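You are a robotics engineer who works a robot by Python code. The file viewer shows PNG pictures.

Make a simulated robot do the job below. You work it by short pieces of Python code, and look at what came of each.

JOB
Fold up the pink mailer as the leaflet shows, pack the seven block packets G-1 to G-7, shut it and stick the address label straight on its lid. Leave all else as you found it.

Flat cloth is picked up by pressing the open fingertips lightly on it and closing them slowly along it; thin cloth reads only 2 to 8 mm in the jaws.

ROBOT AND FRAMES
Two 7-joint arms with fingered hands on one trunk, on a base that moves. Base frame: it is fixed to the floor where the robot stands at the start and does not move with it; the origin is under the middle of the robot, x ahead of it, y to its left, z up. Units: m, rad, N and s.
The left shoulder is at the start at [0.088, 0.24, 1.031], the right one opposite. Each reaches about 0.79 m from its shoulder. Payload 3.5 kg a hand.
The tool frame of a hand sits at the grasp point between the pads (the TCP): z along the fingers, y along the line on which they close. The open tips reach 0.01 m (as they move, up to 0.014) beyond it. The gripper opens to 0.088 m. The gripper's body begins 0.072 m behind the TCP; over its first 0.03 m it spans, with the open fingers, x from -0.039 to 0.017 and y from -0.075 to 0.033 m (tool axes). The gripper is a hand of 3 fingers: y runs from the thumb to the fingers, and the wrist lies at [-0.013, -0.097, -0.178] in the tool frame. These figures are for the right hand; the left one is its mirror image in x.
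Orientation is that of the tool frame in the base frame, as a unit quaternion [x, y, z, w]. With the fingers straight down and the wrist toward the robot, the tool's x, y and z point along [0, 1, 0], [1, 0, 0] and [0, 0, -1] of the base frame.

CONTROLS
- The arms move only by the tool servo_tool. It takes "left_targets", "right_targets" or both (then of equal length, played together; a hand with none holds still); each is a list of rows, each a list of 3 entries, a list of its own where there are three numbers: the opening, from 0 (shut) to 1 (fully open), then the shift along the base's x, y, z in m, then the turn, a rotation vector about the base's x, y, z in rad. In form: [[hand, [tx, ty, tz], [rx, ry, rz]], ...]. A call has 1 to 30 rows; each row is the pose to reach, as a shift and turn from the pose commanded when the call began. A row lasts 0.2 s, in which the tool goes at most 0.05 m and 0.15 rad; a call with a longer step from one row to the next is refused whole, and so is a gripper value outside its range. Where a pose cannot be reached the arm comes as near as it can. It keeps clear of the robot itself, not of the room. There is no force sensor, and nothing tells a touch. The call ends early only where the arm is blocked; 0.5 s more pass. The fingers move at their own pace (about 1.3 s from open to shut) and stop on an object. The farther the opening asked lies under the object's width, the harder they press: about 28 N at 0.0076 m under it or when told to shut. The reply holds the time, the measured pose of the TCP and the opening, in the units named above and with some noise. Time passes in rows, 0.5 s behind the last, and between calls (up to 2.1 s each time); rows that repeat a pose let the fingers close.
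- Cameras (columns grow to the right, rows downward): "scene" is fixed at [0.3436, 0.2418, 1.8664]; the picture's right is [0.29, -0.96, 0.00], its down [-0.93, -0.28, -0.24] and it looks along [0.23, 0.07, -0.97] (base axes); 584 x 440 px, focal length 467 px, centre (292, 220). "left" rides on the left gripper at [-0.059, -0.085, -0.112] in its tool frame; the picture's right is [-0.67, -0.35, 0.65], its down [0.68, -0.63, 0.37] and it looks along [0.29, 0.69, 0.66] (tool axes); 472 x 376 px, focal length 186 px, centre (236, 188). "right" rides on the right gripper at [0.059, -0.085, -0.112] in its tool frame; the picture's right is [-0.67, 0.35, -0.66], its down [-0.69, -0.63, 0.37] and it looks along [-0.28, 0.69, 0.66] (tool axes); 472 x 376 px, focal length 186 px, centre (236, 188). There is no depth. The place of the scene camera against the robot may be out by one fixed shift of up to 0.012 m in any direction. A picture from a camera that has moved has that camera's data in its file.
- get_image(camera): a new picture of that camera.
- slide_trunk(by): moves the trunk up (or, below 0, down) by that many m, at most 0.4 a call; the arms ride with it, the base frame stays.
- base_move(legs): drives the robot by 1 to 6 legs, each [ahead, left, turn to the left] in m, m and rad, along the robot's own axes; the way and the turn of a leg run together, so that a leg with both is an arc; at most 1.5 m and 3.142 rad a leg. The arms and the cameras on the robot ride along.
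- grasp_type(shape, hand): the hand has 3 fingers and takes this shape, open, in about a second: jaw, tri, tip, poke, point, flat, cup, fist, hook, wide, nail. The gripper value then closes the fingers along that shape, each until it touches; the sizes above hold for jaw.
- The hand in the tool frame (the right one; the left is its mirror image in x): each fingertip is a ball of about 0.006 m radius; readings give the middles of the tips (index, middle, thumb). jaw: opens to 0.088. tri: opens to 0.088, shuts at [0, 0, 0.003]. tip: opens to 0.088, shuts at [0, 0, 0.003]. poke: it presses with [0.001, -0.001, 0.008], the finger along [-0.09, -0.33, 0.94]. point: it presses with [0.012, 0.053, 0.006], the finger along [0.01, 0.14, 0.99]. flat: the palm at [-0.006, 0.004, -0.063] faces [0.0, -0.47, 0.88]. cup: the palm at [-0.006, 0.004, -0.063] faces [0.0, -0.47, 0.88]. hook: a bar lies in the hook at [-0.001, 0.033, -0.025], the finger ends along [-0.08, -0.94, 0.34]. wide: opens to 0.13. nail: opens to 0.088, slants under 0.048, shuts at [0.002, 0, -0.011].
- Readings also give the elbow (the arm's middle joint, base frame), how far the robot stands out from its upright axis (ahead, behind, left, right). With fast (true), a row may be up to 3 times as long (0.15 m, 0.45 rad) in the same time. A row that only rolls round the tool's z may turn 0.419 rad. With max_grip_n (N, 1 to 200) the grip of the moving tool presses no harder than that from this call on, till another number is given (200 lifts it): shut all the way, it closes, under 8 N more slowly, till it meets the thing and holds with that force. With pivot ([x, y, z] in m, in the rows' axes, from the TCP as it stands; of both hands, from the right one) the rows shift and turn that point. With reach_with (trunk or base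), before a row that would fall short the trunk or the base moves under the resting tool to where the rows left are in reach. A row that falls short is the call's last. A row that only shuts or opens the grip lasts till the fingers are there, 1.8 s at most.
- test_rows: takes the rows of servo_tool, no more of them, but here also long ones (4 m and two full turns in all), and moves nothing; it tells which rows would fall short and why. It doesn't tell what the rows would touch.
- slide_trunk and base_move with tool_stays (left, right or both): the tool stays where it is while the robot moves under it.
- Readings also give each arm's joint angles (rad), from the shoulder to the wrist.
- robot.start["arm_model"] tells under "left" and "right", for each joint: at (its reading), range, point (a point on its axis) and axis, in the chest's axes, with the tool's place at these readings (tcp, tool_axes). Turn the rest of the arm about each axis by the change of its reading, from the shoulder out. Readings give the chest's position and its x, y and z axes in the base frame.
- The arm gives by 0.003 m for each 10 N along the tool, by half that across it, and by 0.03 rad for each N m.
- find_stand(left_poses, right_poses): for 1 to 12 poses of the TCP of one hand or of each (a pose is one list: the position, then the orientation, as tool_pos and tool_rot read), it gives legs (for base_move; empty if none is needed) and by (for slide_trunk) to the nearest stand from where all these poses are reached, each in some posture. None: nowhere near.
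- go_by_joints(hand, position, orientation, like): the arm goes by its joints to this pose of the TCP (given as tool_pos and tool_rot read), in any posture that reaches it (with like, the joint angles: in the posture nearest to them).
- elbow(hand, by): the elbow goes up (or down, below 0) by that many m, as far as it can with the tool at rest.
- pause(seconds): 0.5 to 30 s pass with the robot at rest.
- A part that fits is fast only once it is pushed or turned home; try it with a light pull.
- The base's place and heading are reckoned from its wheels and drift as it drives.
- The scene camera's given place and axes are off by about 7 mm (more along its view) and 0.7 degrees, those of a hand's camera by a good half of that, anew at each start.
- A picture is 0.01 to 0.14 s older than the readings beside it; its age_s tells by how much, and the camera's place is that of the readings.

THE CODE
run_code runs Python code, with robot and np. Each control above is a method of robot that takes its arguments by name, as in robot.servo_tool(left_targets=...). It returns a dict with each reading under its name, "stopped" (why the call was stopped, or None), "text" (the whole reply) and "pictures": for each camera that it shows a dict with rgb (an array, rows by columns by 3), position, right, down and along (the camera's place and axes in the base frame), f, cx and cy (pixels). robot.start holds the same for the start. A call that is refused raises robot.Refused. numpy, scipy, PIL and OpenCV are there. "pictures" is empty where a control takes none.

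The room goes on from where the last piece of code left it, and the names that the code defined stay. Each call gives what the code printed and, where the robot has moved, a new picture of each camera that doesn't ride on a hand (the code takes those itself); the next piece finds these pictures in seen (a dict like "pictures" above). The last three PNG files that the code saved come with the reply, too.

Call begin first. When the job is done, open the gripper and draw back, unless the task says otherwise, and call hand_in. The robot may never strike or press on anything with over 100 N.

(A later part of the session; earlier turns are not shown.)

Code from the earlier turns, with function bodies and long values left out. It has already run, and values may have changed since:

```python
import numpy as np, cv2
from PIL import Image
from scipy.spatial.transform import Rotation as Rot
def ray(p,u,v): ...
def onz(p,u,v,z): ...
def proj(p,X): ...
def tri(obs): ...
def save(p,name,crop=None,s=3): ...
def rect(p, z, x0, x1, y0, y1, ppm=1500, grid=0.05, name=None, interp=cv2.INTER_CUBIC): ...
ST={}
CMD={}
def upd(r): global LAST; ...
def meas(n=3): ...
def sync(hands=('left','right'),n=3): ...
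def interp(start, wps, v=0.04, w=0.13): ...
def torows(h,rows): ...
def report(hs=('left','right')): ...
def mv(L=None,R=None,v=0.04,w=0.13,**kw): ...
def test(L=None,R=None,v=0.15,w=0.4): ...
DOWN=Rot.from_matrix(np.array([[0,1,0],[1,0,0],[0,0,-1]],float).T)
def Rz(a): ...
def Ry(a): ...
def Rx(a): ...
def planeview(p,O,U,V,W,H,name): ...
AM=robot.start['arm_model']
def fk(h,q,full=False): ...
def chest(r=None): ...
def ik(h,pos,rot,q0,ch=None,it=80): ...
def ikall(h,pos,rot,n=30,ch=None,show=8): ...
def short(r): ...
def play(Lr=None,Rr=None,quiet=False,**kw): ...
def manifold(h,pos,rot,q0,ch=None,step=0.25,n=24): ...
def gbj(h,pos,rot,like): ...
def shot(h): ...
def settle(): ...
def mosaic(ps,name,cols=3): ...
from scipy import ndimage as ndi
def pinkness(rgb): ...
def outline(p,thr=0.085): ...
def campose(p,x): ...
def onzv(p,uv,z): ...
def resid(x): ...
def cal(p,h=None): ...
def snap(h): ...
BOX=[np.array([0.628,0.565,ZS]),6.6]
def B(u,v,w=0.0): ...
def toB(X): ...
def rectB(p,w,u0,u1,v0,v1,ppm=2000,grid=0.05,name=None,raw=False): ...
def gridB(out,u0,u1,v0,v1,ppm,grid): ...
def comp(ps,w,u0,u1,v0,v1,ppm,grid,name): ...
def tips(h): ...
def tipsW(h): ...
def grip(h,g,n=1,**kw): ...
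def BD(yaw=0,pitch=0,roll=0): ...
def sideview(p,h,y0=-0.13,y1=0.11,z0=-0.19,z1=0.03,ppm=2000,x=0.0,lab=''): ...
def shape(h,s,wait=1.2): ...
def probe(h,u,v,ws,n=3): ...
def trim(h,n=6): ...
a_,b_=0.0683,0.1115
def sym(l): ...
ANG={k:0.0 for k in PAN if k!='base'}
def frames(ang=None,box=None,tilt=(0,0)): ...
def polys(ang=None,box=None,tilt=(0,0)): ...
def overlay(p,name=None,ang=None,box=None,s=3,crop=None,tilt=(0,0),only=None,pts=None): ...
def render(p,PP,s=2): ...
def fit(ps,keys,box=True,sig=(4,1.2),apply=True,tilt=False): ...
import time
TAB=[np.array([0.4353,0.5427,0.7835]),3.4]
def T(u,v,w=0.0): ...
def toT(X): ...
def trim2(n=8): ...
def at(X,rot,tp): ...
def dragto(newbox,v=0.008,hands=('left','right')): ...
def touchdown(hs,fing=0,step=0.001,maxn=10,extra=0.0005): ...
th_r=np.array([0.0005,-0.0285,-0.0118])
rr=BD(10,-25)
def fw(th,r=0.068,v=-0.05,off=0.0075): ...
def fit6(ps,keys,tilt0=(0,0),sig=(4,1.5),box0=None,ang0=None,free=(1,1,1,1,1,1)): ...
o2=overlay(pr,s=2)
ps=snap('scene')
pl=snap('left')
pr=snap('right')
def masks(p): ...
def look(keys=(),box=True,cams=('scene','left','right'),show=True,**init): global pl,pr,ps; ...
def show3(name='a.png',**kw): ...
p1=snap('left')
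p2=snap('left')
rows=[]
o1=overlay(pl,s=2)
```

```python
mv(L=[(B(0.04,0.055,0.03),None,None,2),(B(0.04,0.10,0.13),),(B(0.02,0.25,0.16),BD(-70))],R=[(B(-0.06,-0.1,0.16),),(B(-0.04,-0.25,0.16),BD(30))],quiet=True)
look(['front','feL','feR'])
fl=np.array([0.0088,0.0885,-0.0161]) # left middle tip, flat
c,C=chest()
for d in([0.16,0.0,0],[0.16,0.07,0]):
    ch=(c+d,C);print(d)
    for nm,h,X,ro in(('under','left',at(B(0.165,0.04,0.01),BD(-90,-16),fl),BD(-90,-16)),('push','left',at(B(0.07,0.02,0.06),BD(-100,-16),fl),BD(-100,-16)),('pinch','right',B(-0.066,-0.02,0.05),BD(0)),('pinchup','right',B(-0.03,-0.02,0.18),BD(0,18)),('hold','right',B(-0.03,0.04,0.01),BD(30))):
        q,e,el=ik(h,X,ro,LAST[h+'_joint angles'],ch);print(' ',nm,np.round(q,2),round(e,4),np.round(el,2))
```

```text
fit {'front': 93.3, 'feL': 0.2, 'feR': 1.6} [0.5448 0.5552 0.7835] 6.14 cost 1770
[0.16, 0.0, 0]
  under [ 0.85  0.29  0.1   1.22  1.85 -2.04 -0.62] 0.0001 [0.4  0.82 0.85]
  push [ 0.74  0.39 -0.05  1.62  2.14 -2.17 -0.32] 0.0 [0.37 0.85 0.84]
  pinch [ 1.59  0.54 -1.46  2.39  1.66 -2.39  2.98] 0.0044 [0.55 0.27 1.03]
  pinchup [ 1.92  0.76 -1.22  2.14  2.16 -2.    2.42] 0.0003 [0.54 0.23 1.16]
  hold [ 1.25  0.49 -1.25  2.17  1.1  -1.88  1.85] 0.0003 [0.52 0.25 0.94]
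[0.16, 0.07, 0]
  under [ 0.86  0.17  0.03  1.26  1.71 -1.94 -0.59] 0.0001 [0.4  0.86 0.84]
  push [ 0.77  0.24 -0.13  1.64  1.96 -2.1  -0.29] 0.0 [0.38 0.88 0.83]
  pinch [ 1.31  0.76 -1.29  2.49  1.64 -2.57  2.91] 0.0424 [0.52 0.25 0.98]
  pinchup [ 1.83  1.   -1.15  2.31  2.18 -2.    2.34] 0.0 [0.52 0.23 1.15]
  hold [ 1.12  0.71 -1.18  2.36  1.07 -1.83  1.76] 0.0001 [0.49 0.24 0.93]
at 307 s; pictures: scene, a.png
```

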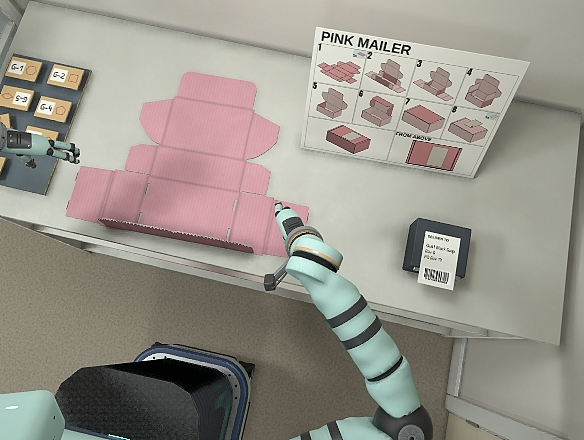

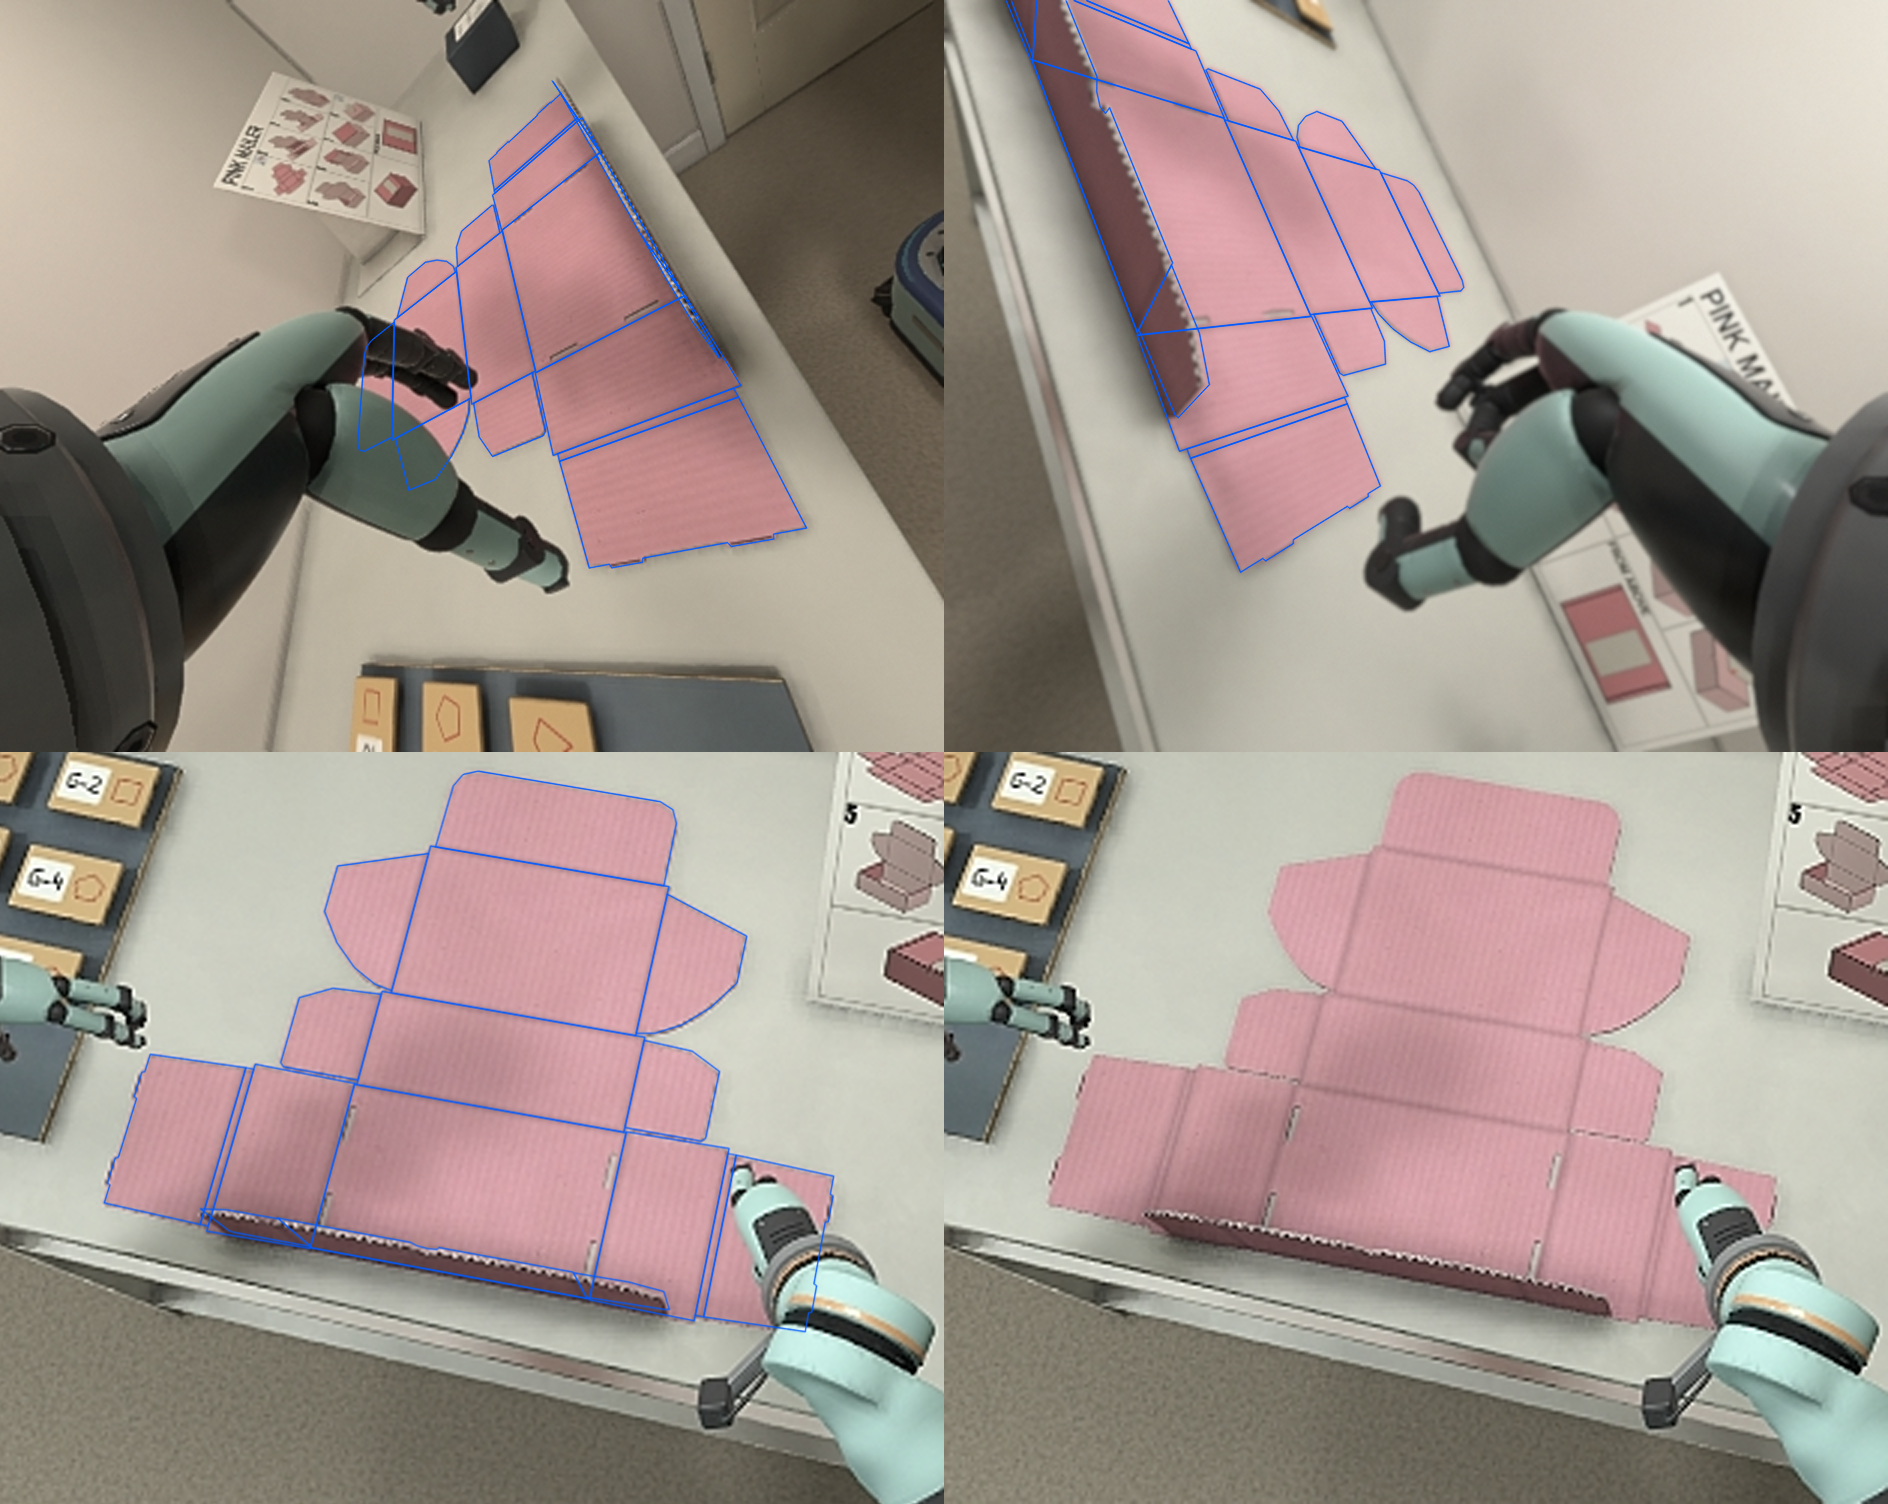

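```python
def chest_at(x,y,hd,s):
    ox=np.interp(s,[-0.1,0,0.03,0.12,0.2],[0.085,0.059,0.046,0.008,-0.03]);z=1.0386+s*1.09;t=np.interp(s,[-0.1,0,0.12,0.2],[24,16.6,6.8,0.3])
    return np.array([x,y,z])+Rz(hd).apply([ox,0,0]),(Rz(hd)*Ry(t)).as_matrix()
RG=np.array(AM['left']['range'])
def bestq(h,X,ro,ch,q0=None,zmin=0.93):
    best=(-9,None,None)
    q,e,el=ik(h,X,ro,q0 if q0 is not None else [1.0,0.7,-0.9,1.8,1.4,-1.7,0.8],ch)
    if e>1e-3: return (-1-e*10,q,el)
    for q,el in manifold(h,X,ro,q,ch,step=0.3,n=8):
        m=np.minimum(q-RG[:,0],RG[:,1]-q);m[3]=min(q[3]-0.55,RG[3,1]-q[3]+0.15);m[5]=min(m[5],abs(q[5])-0.3)
        s=min(m.min(),0.8)-max(0,zmin-el[2])*10
        if s>best[0]: best=(s,q,el)
    return best
def stand(poses,cands,top=6):
    out=[]
    for cd in cands:
        ch=chest_at(*cd);ss=[]
        for h,X,ro in poses:
            ss.append(bestq(h,X,ro,ch)[0])
            if ss[-1]<0: break
        out.append((min(ss),cd,np.round(ss,2)))
    out.sort(key=lambda t:-t[0])
    for o in out[:top]: print(round(o[0],2),o[1],o[2])
    return out
import itertools
poses=[('left',at(B(0.165,0.04,0.01),BD(-90,-16),fl),BD(-90,-16)),('right',B(-0.066,0,0.05),BD(0)),('right',B(-0.03,0,0.18),BD(0,15)),('right',B(-0.03,0.04,0.01),BD(20)),('left',at(B(0.07,0.02,0.06),BD(-100,-16),fl),BD(-100,-16))]
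t=time.time();o=stand(poses,list(itertools.product([0.04,0.08,0.12],[0.5,0.6,0.7],[5,-10,-25],[0.03,0.1])),10);print(time.time()-t)
```

```text
0.68 (0.08, 0.7, -25, 0.1) [0.68 0.7  0.8  0.8  0.8 ]
0.65 (0.04, 0.7, -25, 0.03) [0.65 0.66 0.8  0.8  0.8 ]
0.61 (0.12, 0.6, -25, 0.1) [0.8  0.69 0.76 0.61 0.8 ]
0.57 (0.08, 0.6, -25, 0.1) [0.68 0.69 0.71 0.57 0.79]
0.56 (0.08, 0.6, -25, 0.03) [0.56 0.66 0.79 0.66 0.64]
0.55 (0.12, 0.7, -25, 0.1) [0.73 0.55 0.77 0.8  0.75]
0.54 (0.04, 0.6, -25, 0.03) [0.54 0.74 0.73 0.62 0.61]
0.53 (0.04, 0.6, -10, 0.03) [0.53 0.55 0.8  0.78 0.58]
0.53 (0.12, 0.5, -10, 0.1) [0.53 0.59 0.74 0.55 0.69]
0.52 (0.12, 0.6, -25, 0.03) [0.7  0.52 0.8  0.68 0.61]
7.918376684188843
at 307 s; pictures: none, as the robot has not moved
```

```python
mv(L=[([0.45,0.85,1.05],Rz(75)*Ry(-20)*DOWN)],quiet=True);settle();q1=snap('left')
mv(L=[([0.58,0.88,1.0],Rz(70)*Ry(-20)*DOWN)],quiet=True);settle();q2=snap('left')
mosaic([cv2.resize(p['rgb'],None,fx=2,fy=2,interpolation=cv2.INTER_CUBIC) for p in(q1,q2)],'a.png',2)
print(LAST['left_joint angles'])
```

```text
[2.34, 0.937, -2.241, 1.541, 1.885, -1.819, 2.665]
at 314 s; pictures: scene, a.png
```

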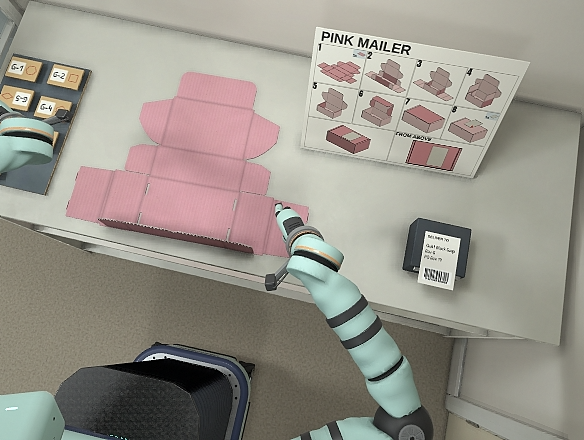

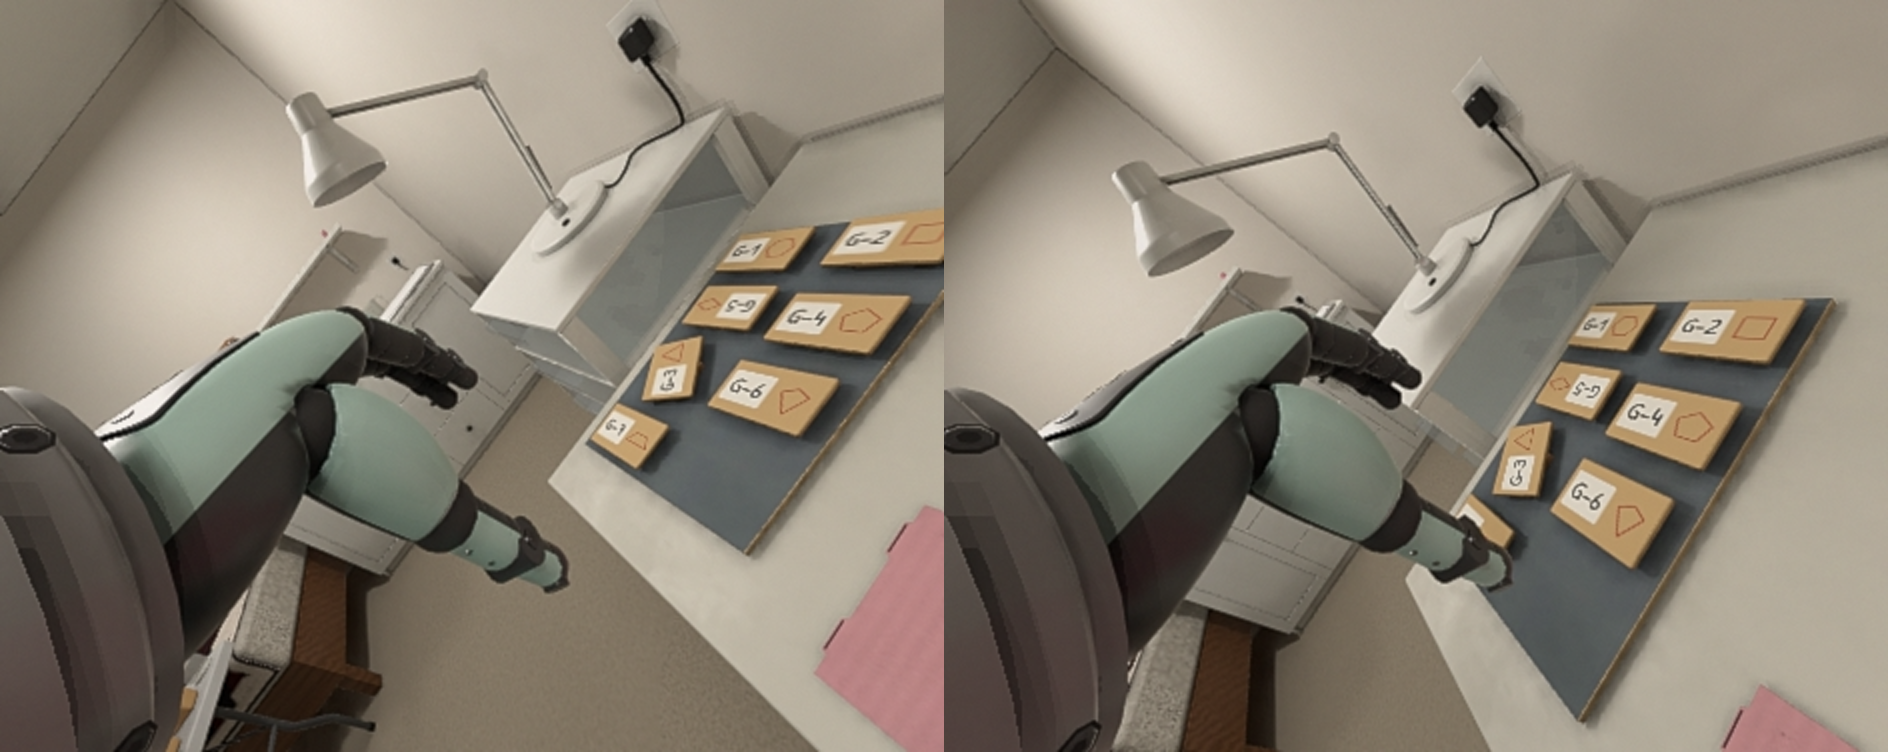

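```python
print('lamp head',tri([(q1,305/2,97/2),(q2,(1130-944)/2,166/2)]))
print('shade',tri([(q1,348/2,186/2),(q2,(1190-944)/2,252/2)]))
print('lamp base',tri([(q1,558/2,208/2),(q2,(1426-944)/2,268/2)]))
print('table corner',onz(q1,550/2,483/2,0.782))
TRAYV=(q1,q2)
mv(L=[([0.52,0.80,1.02],Rz(-40)*DOWN)],R=[([0.48,0.36,1.0],Rz(20)*DOWN)],quiet=True)
r=upd(robot.slide_trunk(by=0.07));sync(n=2)
def drive_to(x,y,hd,**kw):
    x0,y0,h0=LAST['robot x, y, heading'];d=Rot.from_euler('z',-h0).apply([x-x0,y-y0,0]);dh=np.radians(hd)-h0
    legs=[]
    if np.hypot(d[0],d[1])>0.005: legs.append([float(d[0]),float(d[1]),0.0])
    if abs(dh)>0.02: legs.append([0.0,0.0,float(dh)])
    r=upd(robot.base_move(legs=legs,**kw));print('base',r['stopped'],short(r),r['robot x, y, heading']);sync(n=6)
drive_to(0.08,0.65,-20)
print(LAST['text'])
```

```text
lamp head (array([0.60777573, 1.37187264, 1.31615137]), [array([-0.2, -0.4]), array([0.3, 0.4])])
shade (array([0.55917307, 1.40787571, 1.21466432]), [array([-0.3, -0.6]), array([0.4, 0.6])])
lamp base (array([0.77524194, 1.38732353, 0.92225114]), [array([0.2, 0.4]), array([-0.2, -0.3])])
table corner [0.4043297  1.11088603 0.782     ]
base None [] [0.0738, 0.6457, -0.346]
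time_s: 325.8
left_tool_pos: [0.6968, 0.6863, 1.0885]
left_tool_rot: [0.975, 0.221, 0.001, -0.002]
left_grip_width: 0.0771
left_shape: jaw
left_fingertips: [[-0.0051, 0.043, 0.0034], [0.0099, 0.0431, 0.0031], [-0.0004, -0.0445, 0.0035]]
left_joint angles: [1.503, 1.307, -1.044, 1.576, 2.183, -1.325, 0.211]
left_elbow: [0.4812, 0.9955, 1.2106]
right_tool_pos: [0.4796, 0.2997, 1.0705]
right_tool_rot: [0.734, 0.679, -0.001, 0.0]
right_grip_width: 0.044
right_shape: nail
right_fingertips: [[-0.0001, 0.0282, -0.0107], [-0.0071, -0.0041, -0.0391], [0.0006, -0.0296, -0.0111]]
right_joint angles: [1.436, 1.325, -0.948, 2.098, 1.744, -1.536, 1.34]
right_elbow: [0.1587, 0.1181, 1.2028]
trunk travel left (down, up): [-0.23, 0.225]
robot x, y, heading: [0.0738, 0.6457, -0.346]
stands out: [0.626, 0.249, 0.53, 0.535]
chest position: [0.0907, 0.644, 1.1526]
chest axes: [[0.9313, -0.3372, -0.1375], [0.3404, 0.9403, -0.0002], [0.1294, -0.0467, 0.9905]]
at 326 s; pictures: scene
```

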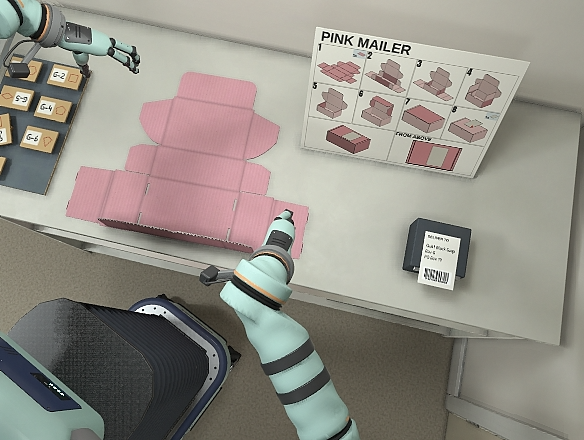

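```python
REG=[Rot.identity(),np.zeros(3)]
def snap(h):
    q=cal(robot.get_image(camera=h)['pictures'][h],h)
    if h=='scene':
        q['position']=REG[0].apply(q['position'])+REG[1]
        for k in('right','down','along'): q[k]=REG[0].apply(q[k])
    return q
def register(hand_pics,scene_pic,keys=()):
    a1,b1=fit(hand_pics,list(keys),apply=False);a2,b2=fit([scene_pic],list(keys),apply=False)
    D=Rz(b1[1]-b2[1]);t=b1[0]-D.apply(b2[0]);t[2]=0
    print('shift mm',np.round((b1[0]-b2[0])*1000,1),'deg',round(b1[1]-b2[1],2))
    REG[1]=D.apply(REG[1])+t;REG[0]=D*REG[0];TAB[0]=D.apply(TAB[0])+t;TAB[1]+=b1[1]-b2[1]
    BOX[:]=b1;ANG.update(a1)
shape('right','jaw',0);shape('left','flat',1.0)
mv(L=[(B(0.12,0.20,0.17),BD(-70,5))],R=[(B(-0.05,-0.18,0.17),BD(30,5),0.5)]);trim2()
register([snap('left'),snap('right')],snap('scene'))
look(['front']);print(LAST['left_elbow'],LAST['right_elbow'])
```

```text
left pos [0.6436 0.7678 0.9534] err mm [ 0.8  0.9 -0.1] rot err [-0.002  0.004  0.   ] w 0.0
right pos [0.5157 0.3706 0.9541] err mm [ 1.3 -0.3  0.6] rot err [ 0.004 -0.001  0.001] w 0.0436
left trim [ 0.5 -0.2 -1. ] [-0.0019  0.0039  0.0004]
right trim [ 1.3 -0.2  0.7] [ 0.0036 -0.0012  0.001 ]
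fit {} [0.5429 0.554  0.7835] 6.17 cost 857
fit {} [0.5436 0.5559 0.7835] 6.01 cost 737
shift mm [-0.7 -1.9  0. ] deg 0.16
fit {'front': 92.7} [0.5433 0.554  0.7835] 6.14 cost 1568
[0.4327, 1.062, 1.1794] [0.2189, 0.1457, 1.1141]
at 336 s; pictures: scene, a.png
```

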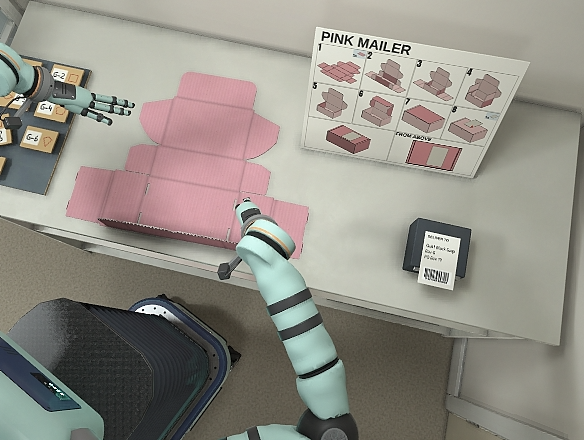

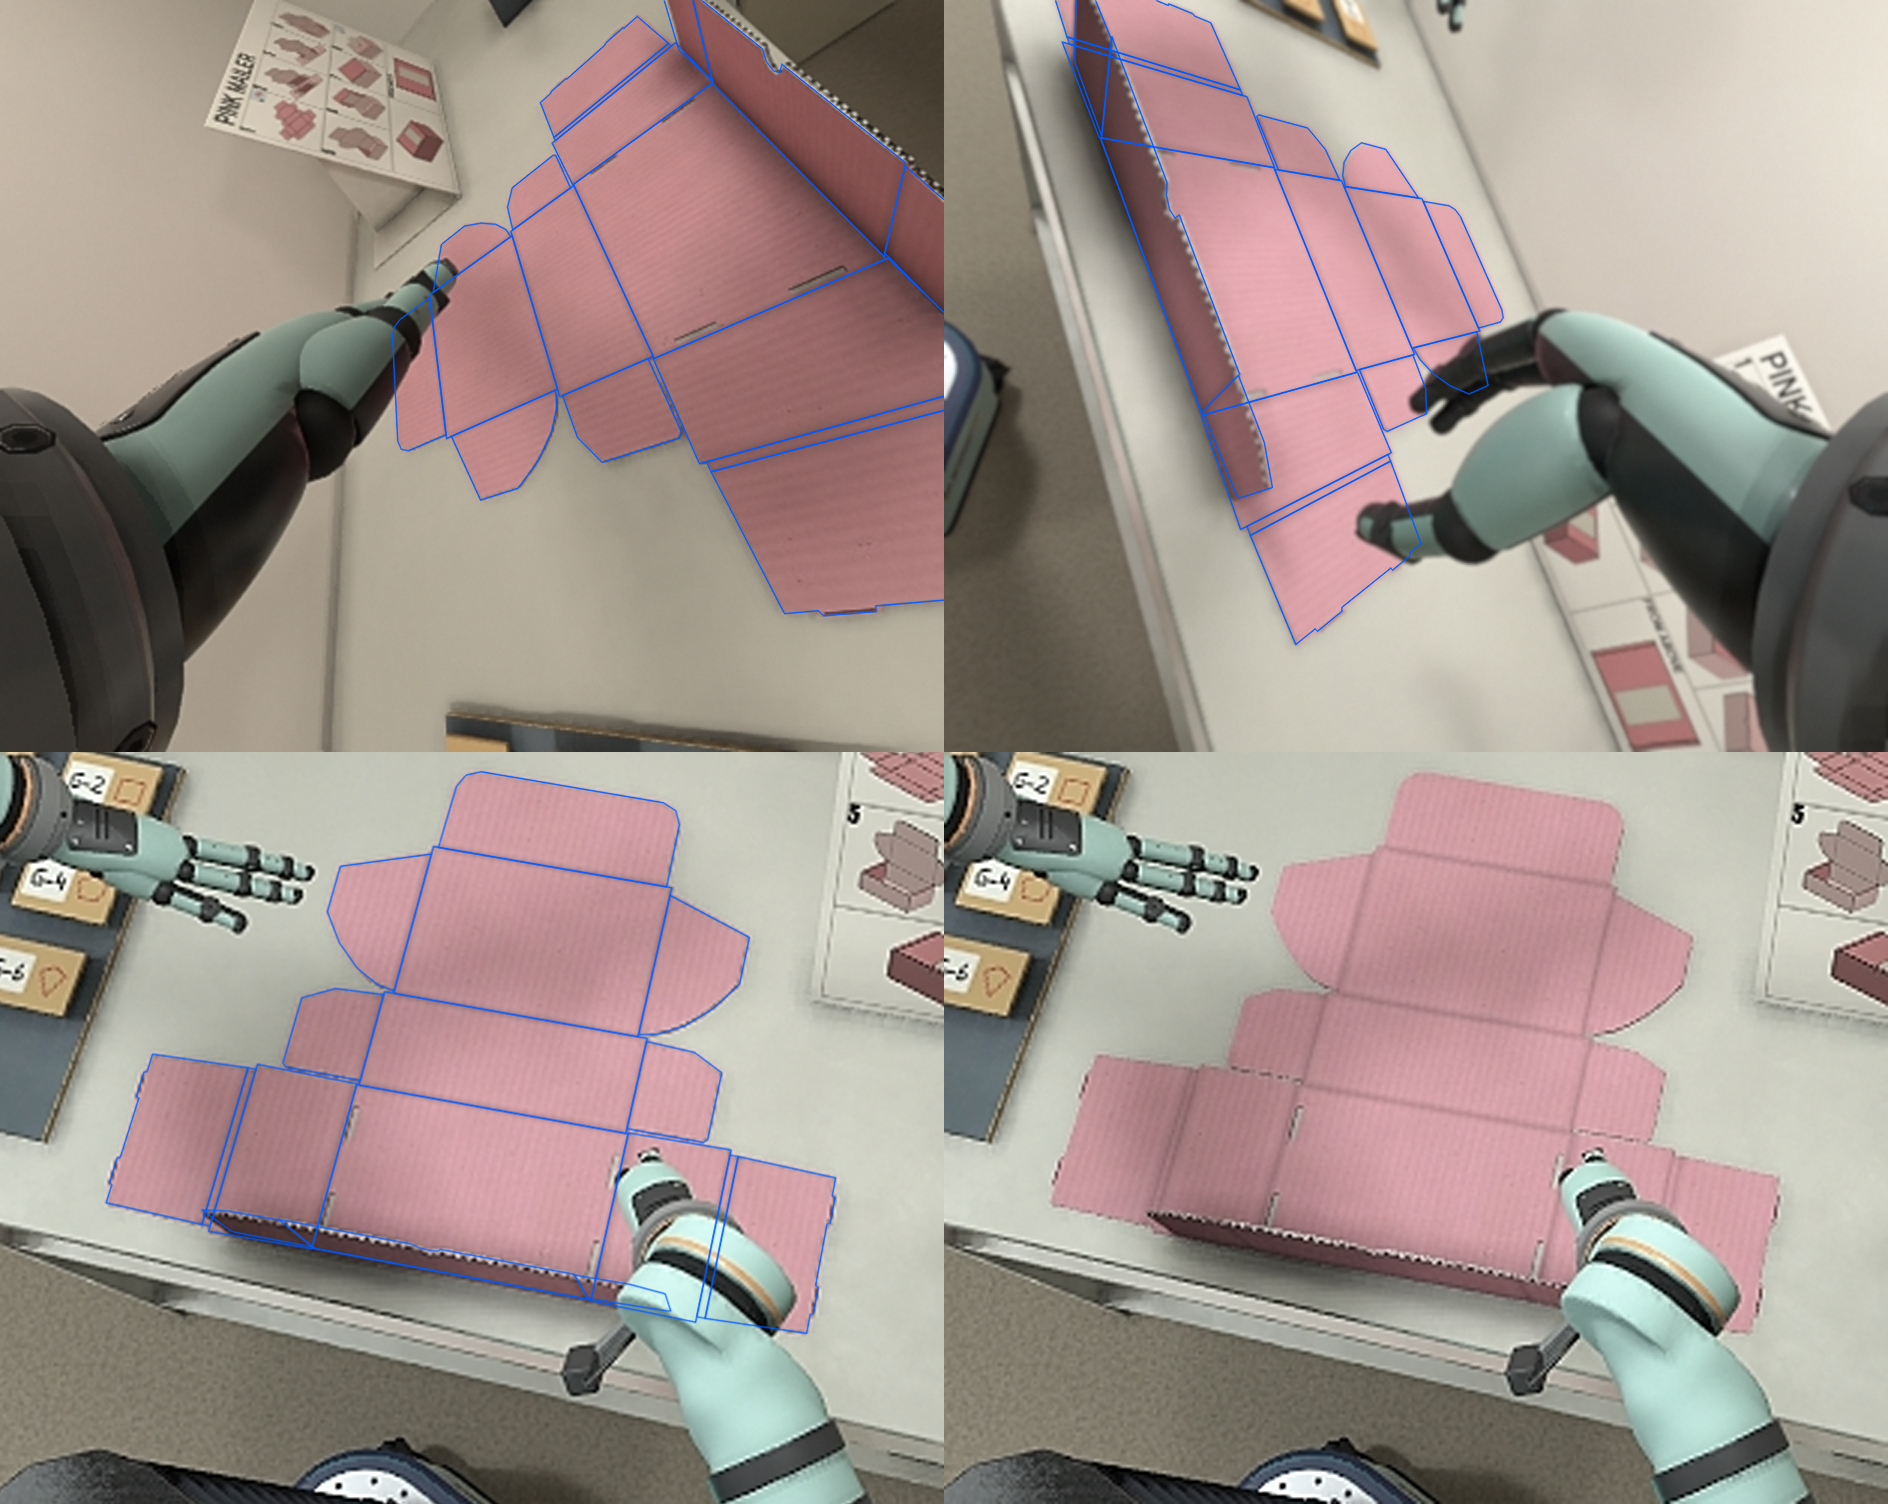

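```python
for a,b in(((742,361),(1586,459)),((838,380),(1673,503)),((799,436),(1635,568)),((708,403),(1551,506)),((750,555),(1583,719))):
    print(np.round(tri([(q1,a[0]/2,a[1]/2),(q2,(b[0]-944)/2,b[1]/2)])[0],4))
mv(R=[(B(-0.066,0,0.13),BD(0),0.45),(B(-0.0665,0,0.045),None,None,5)])
grip('right',0,max_grip_n=12);settle();print(ST['right'][2],tips('right'))
PIV=B(0.33,0,0)
def tiltpose(deg,P0,R0,piv):
    D=Rot.from_rotvec(Rz(BOX[1]).apply([0,1,0])*np.radians(deg));return (piv+D.apply(P0-piv),D*R0)
G0=(CMD['right'][0].copy(),CMD['right'][1])
mv(R=[tiltpose(d,*G0,PIV) for d in np.arange(1.5,19.6,1.5)],L=[(at(B(0.19,0.22,0.10),BD(-90,-5),fl),BD(-90,-5))])
settle();ps=snap('scene');pl=snap('left');pr=snap('right')
an,bx,ti=fit6([ps,pl,pr],['front','back','lid','tuck'],(20,0),box0=[B(0.018,0,0.108),BOX[1]],ang0={'lid':5,'back':3})
show3(ang=an,box=bx,tilt=ti)
PP=polys(an,bx,ti);print({k:np.round(toB(PP[k]),3).tolist() for k in('beL','duL','tuck')})
```

```text
[0.6346 0.9927 0.8012]
[0.6366 0.9117 0.8067]
[0.5858 0.9117 0.7986]
[0.5826 0.9934 0.8002]
[0.4877 0.8925 0.7838]
right pos [0.476  0.5461 0.8276] err mm [-1.1 -0.8 -0.9] rot err [-0.002  0.004 -0.001] w 0.0395
0.0 [[ 0.0049  0.0049  0.0028]
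 [-0.0086  0.0055  0.0032]
 [ 0.0004 -0.0068  0.002 ]]
left pos [0.6915 0.878  0.8599] err mm [ 0.9 -0.4  0.2] rot err [ 0.001 -0.003  0.001] w 0.0
right pos [0.513  0.5492 0.9576] err mm [-1.7 -1.7 -0.7] rot err [-0.     0.003  0.001] w 0.0
fit6 {'front': 88.5, 'back': 1.2, 'lid': 0.9, 'tuck': 0.9} [0.5616 0.5571 0.8943] 6.0 [19.5 -0.2] cost 3120
{'beL': [[0.087, 0.11, 0.086], [0.087, 0.172, 0.086], [0.09, 0.175, 0.085], [0.144, 0.175, 0.067], [0.156, 0.15, 0.063], [0.158, 0.11, 0.063]], 'duL': [[0.163, 0.103, 0.061], [0.165, 0.118, 0.061], [0.176, 0.138, 0.057], [0.194, 0.158, 0.051], [0.218, 0.175, 0.044], [0.258, 0.174, 0.031], [0.282, 0.102, 0.024]], 'tuck': [[0.289, 0.098, 0.022], [0.344, 0.097, 0.006], [0.356, 0.091, 0.002], [0.361, 0.079, 0.001], [0.361, -0.079, 0.001], [0.355, -0.091, 0.003], [0.344, -0.096, 0.006], [0.288, -0.097, 0.023]]}
at 345 s; pictures: scene, a.png
```

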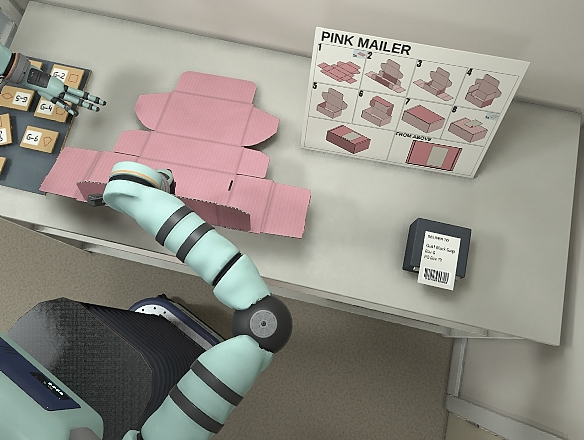

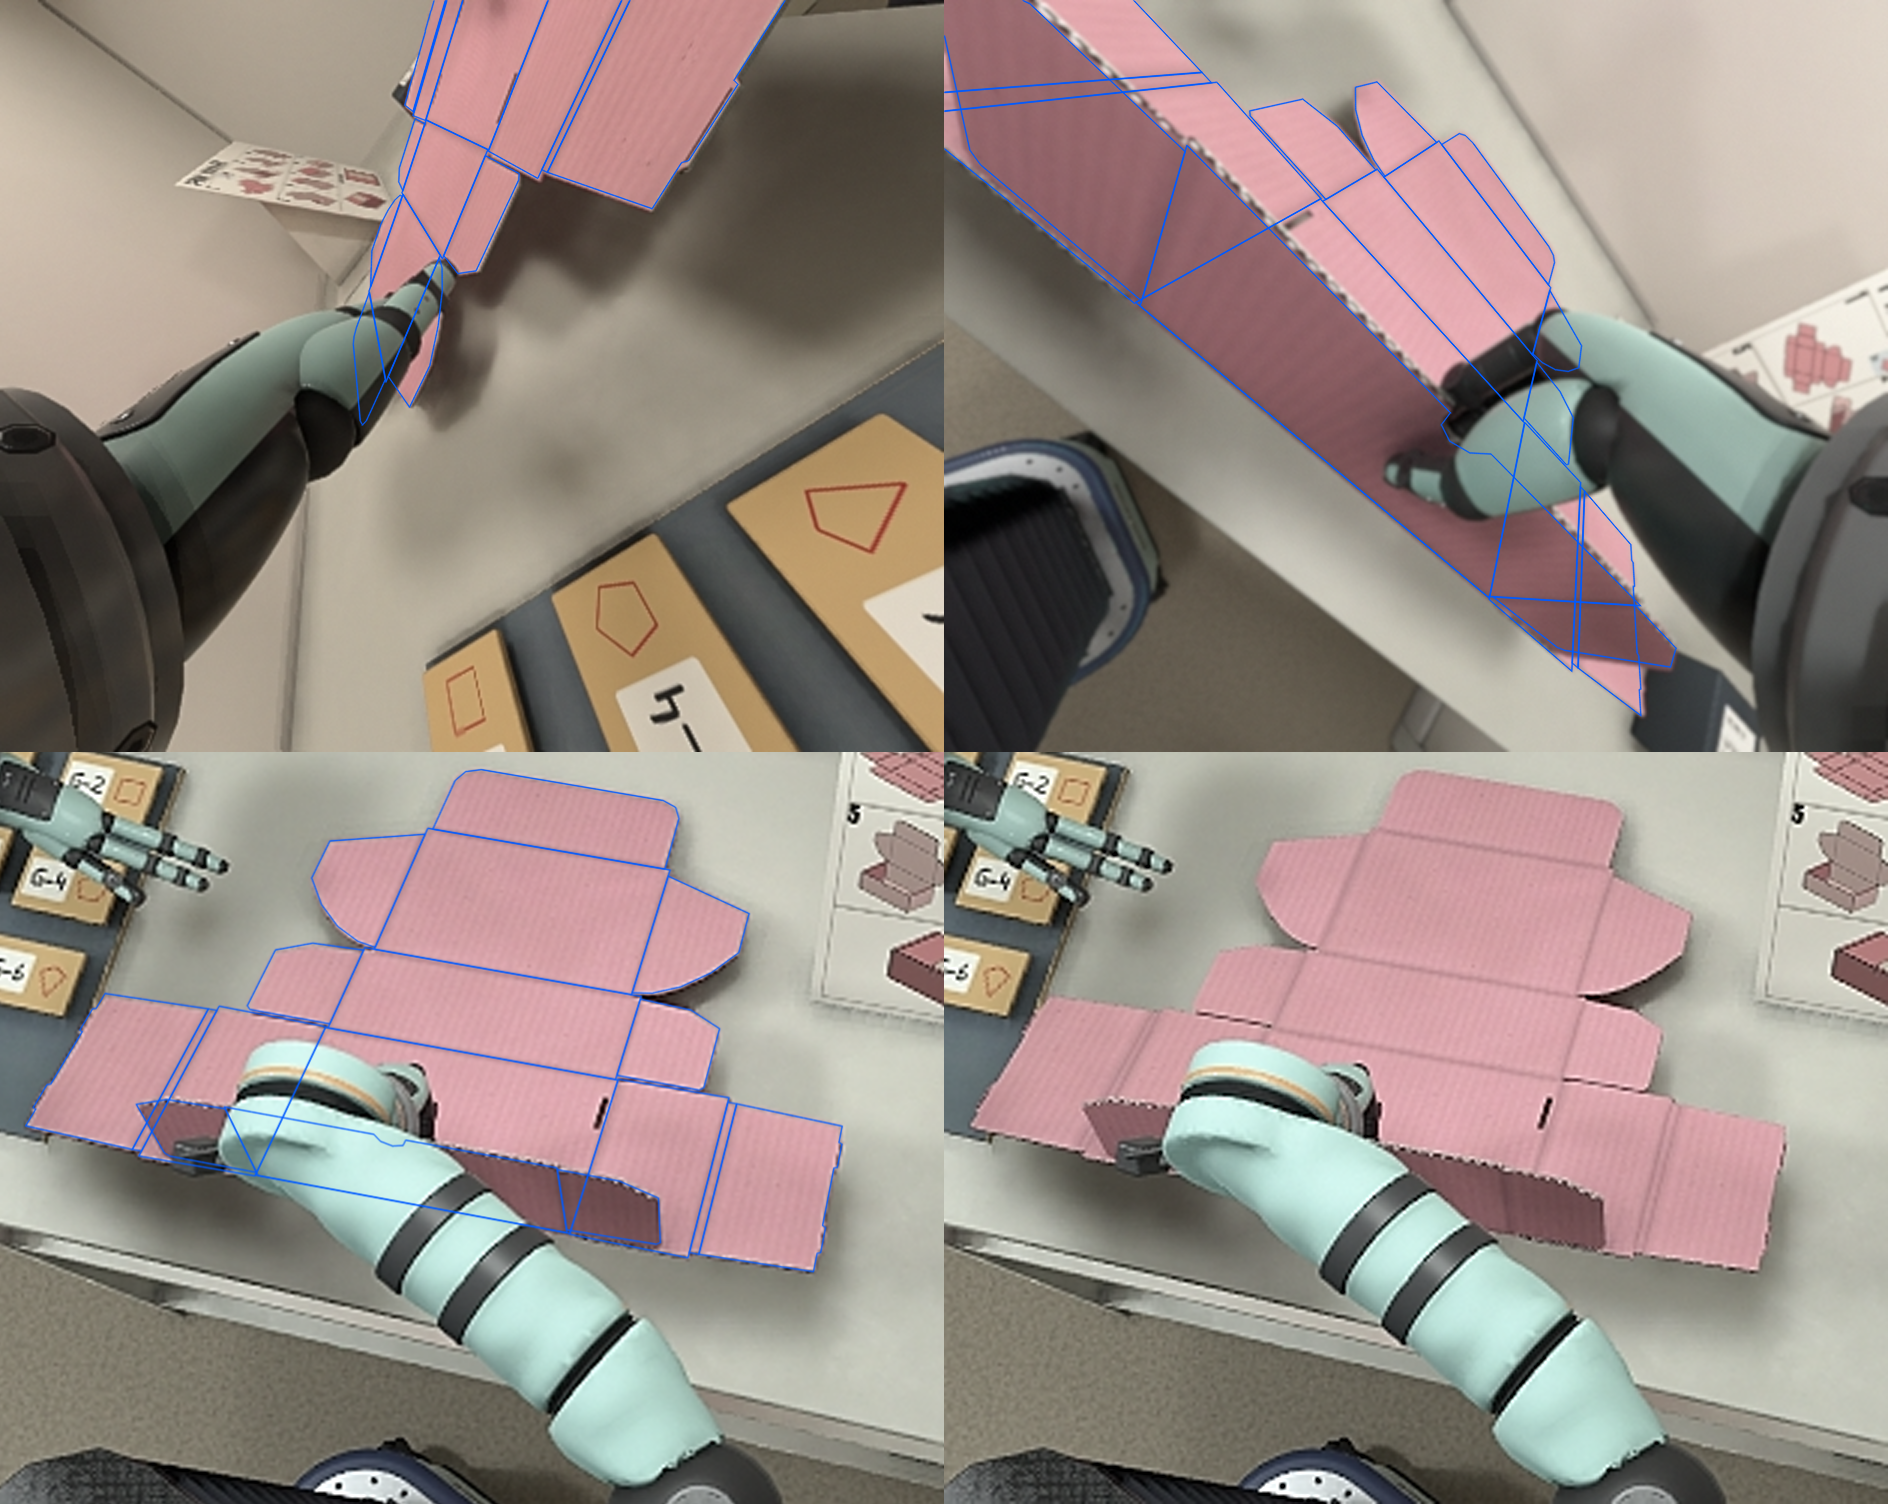

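```python
mv(R=[tiltpose(d,*G0,PIV) for d in(21,22.5)],quiet=True)
r1,r2=BD(-90,-9),BD(-90,-14)
mv(L=[(at(B(0.182,0.21,0.05),r1,fl),r1),(at(B(0.182,0.195,0.016),r1,fl),r1,None,2)],v=0.02);print(LAST['left_elbow'])
mv(L=[(at(B(0.182,0.13,0.012),r2,fl),r2)],v=0.015)
settle();o1=cv2.resize(snap('left')['rgb'],None,fx=2,fy=2,interpolation=cv2.INTER_CUBIC)
mv(L=[(at(B(0.182,0.045,0.011),r2,fl),r2)],v=0.015);print(LAST['left_elbow'],tips('left'))
settle();o2=cv2.resize(snap('left')['rgb'],None,fx=2,fy=2,interpolation=cv2.INTER_CUBIC)
mosaic([o1,o2],'a.png',2)
```

```text
left pos [0.6853 0.85   0.7719] err mm [-0.2 -0.8  2.1] rot err [-0.003 -0.008 -0.   ] w 0.0
[0.4254, 1.0473, 1.0409]
left pos [0.6946 0.7827 0.759 ] err mm [ 1.8 -0.6  0.5] rot err [-0.001 -0.001  0.002] w 0.0
left pos [0.7005 0.6974 0.7579] err mm [-1.4 -1.4  0.4] rot err [-0.001 -0.001  0.002] w 0.0
[0.456, 0.9669, 1.0053] [[-0.0096  0.0819 -0.021 ]
 [ 0.0085  0.0902 -0.0156]
 [-0.0336  0.0488 -0.0403]]
at 351 s; pictures: scene, a.png
```

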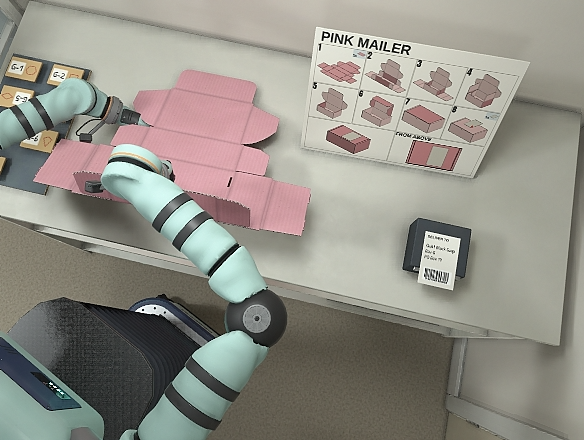

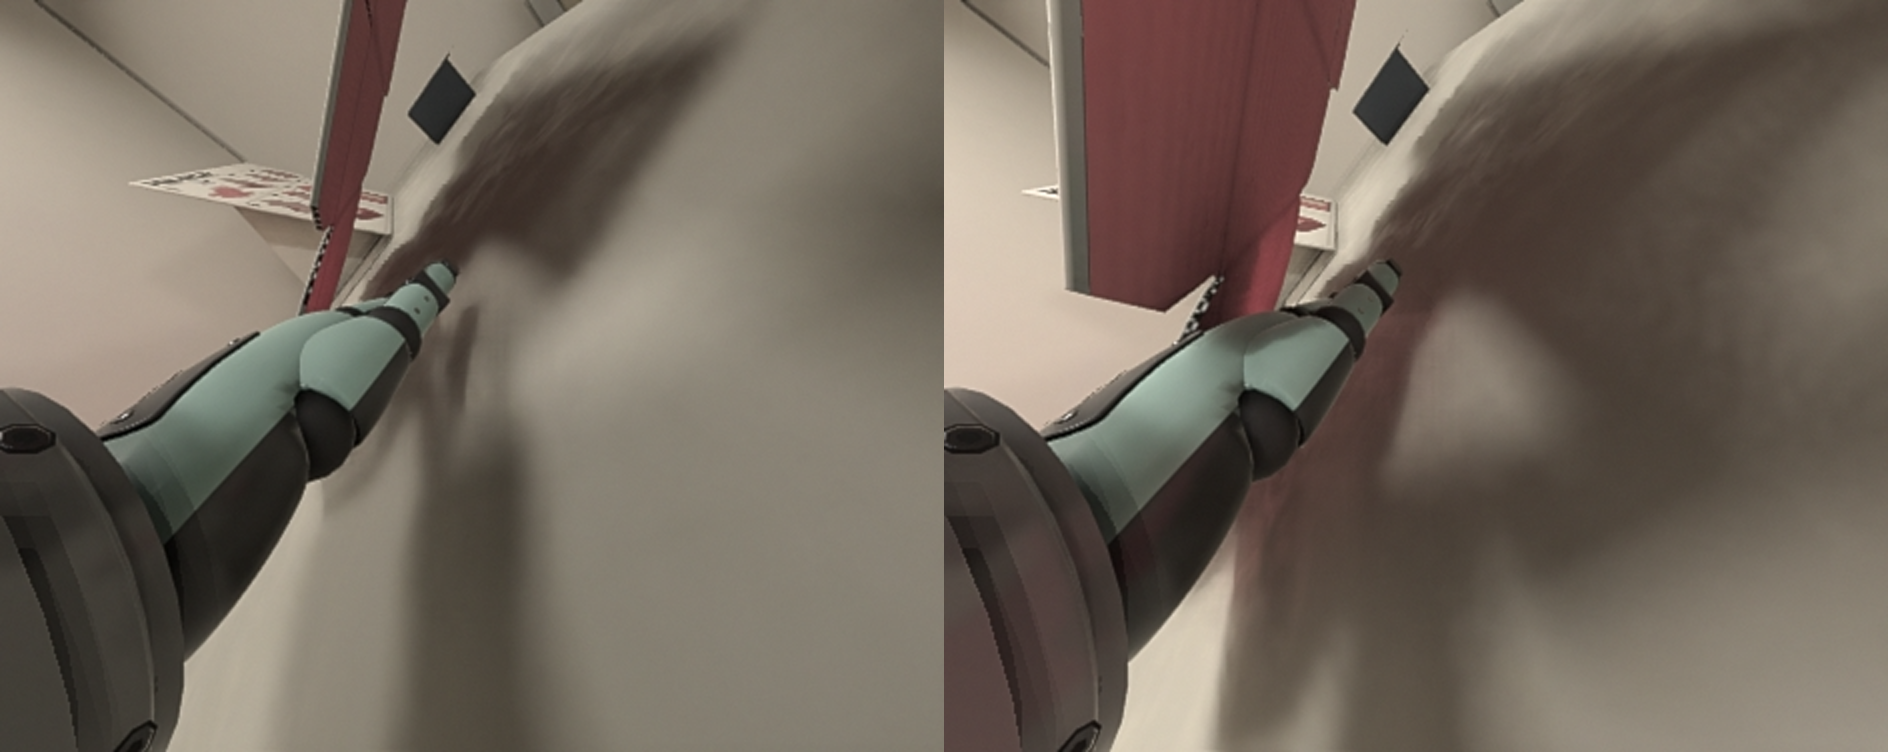

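```python
r3=BD(-90,-32)
FC=B(-a_,0,0)
Rrows=[];Lrows=[]
N=16
for i in range(1,N+1):
    t=i/N;P,R_=tiltpose(22.5*(1-t),*G0,PIV)
    fc=tiltpose(22.5*(1-t),FC,DOWN,PIV)[0]
    nose=-14*max(0,(t-0.4)/0.6)
    Rrows.append(tiltpose(nose,P,R_,fc))
    s=min(1,t*1.5);ro=BD(-90,-14-18*s);Lrows.append((at(B(0.182,0.045,0.011+0.042*s),ro,fl),ro))
mv(L=Lrows,R=Rrows)
grip('right',0.4);settle();ps=snap('scene');pl=snap('left');pr=snap('right')
an,bx,ti=fit6([ps,pr],['front','back','lid'],(-14,0),box0=[B(0.0,0,0.017),BOX[1]])
show3(ang=an,box=bx,tilt=ti)
```

```text
left pos [0.7046 0.6829 0.7769] err mm [ 1.1 -0.5  1. ] rot err [ 0.001 -0.002  0.002] w 0.0
right pos [0.464  0.5457 0.8275] err mm [-2.3 -0.  -0.1] rot err [-0.004 -0.003 -0.005] w 0.0
fit6 {'front': 89.6, 'back': 3.5, 'lid': -5.0} [0.5398 0.5515 0.81  ] 3.74 [-12.8   3.8] cost 2055
at 357 s; pictures: scene, a.png
```

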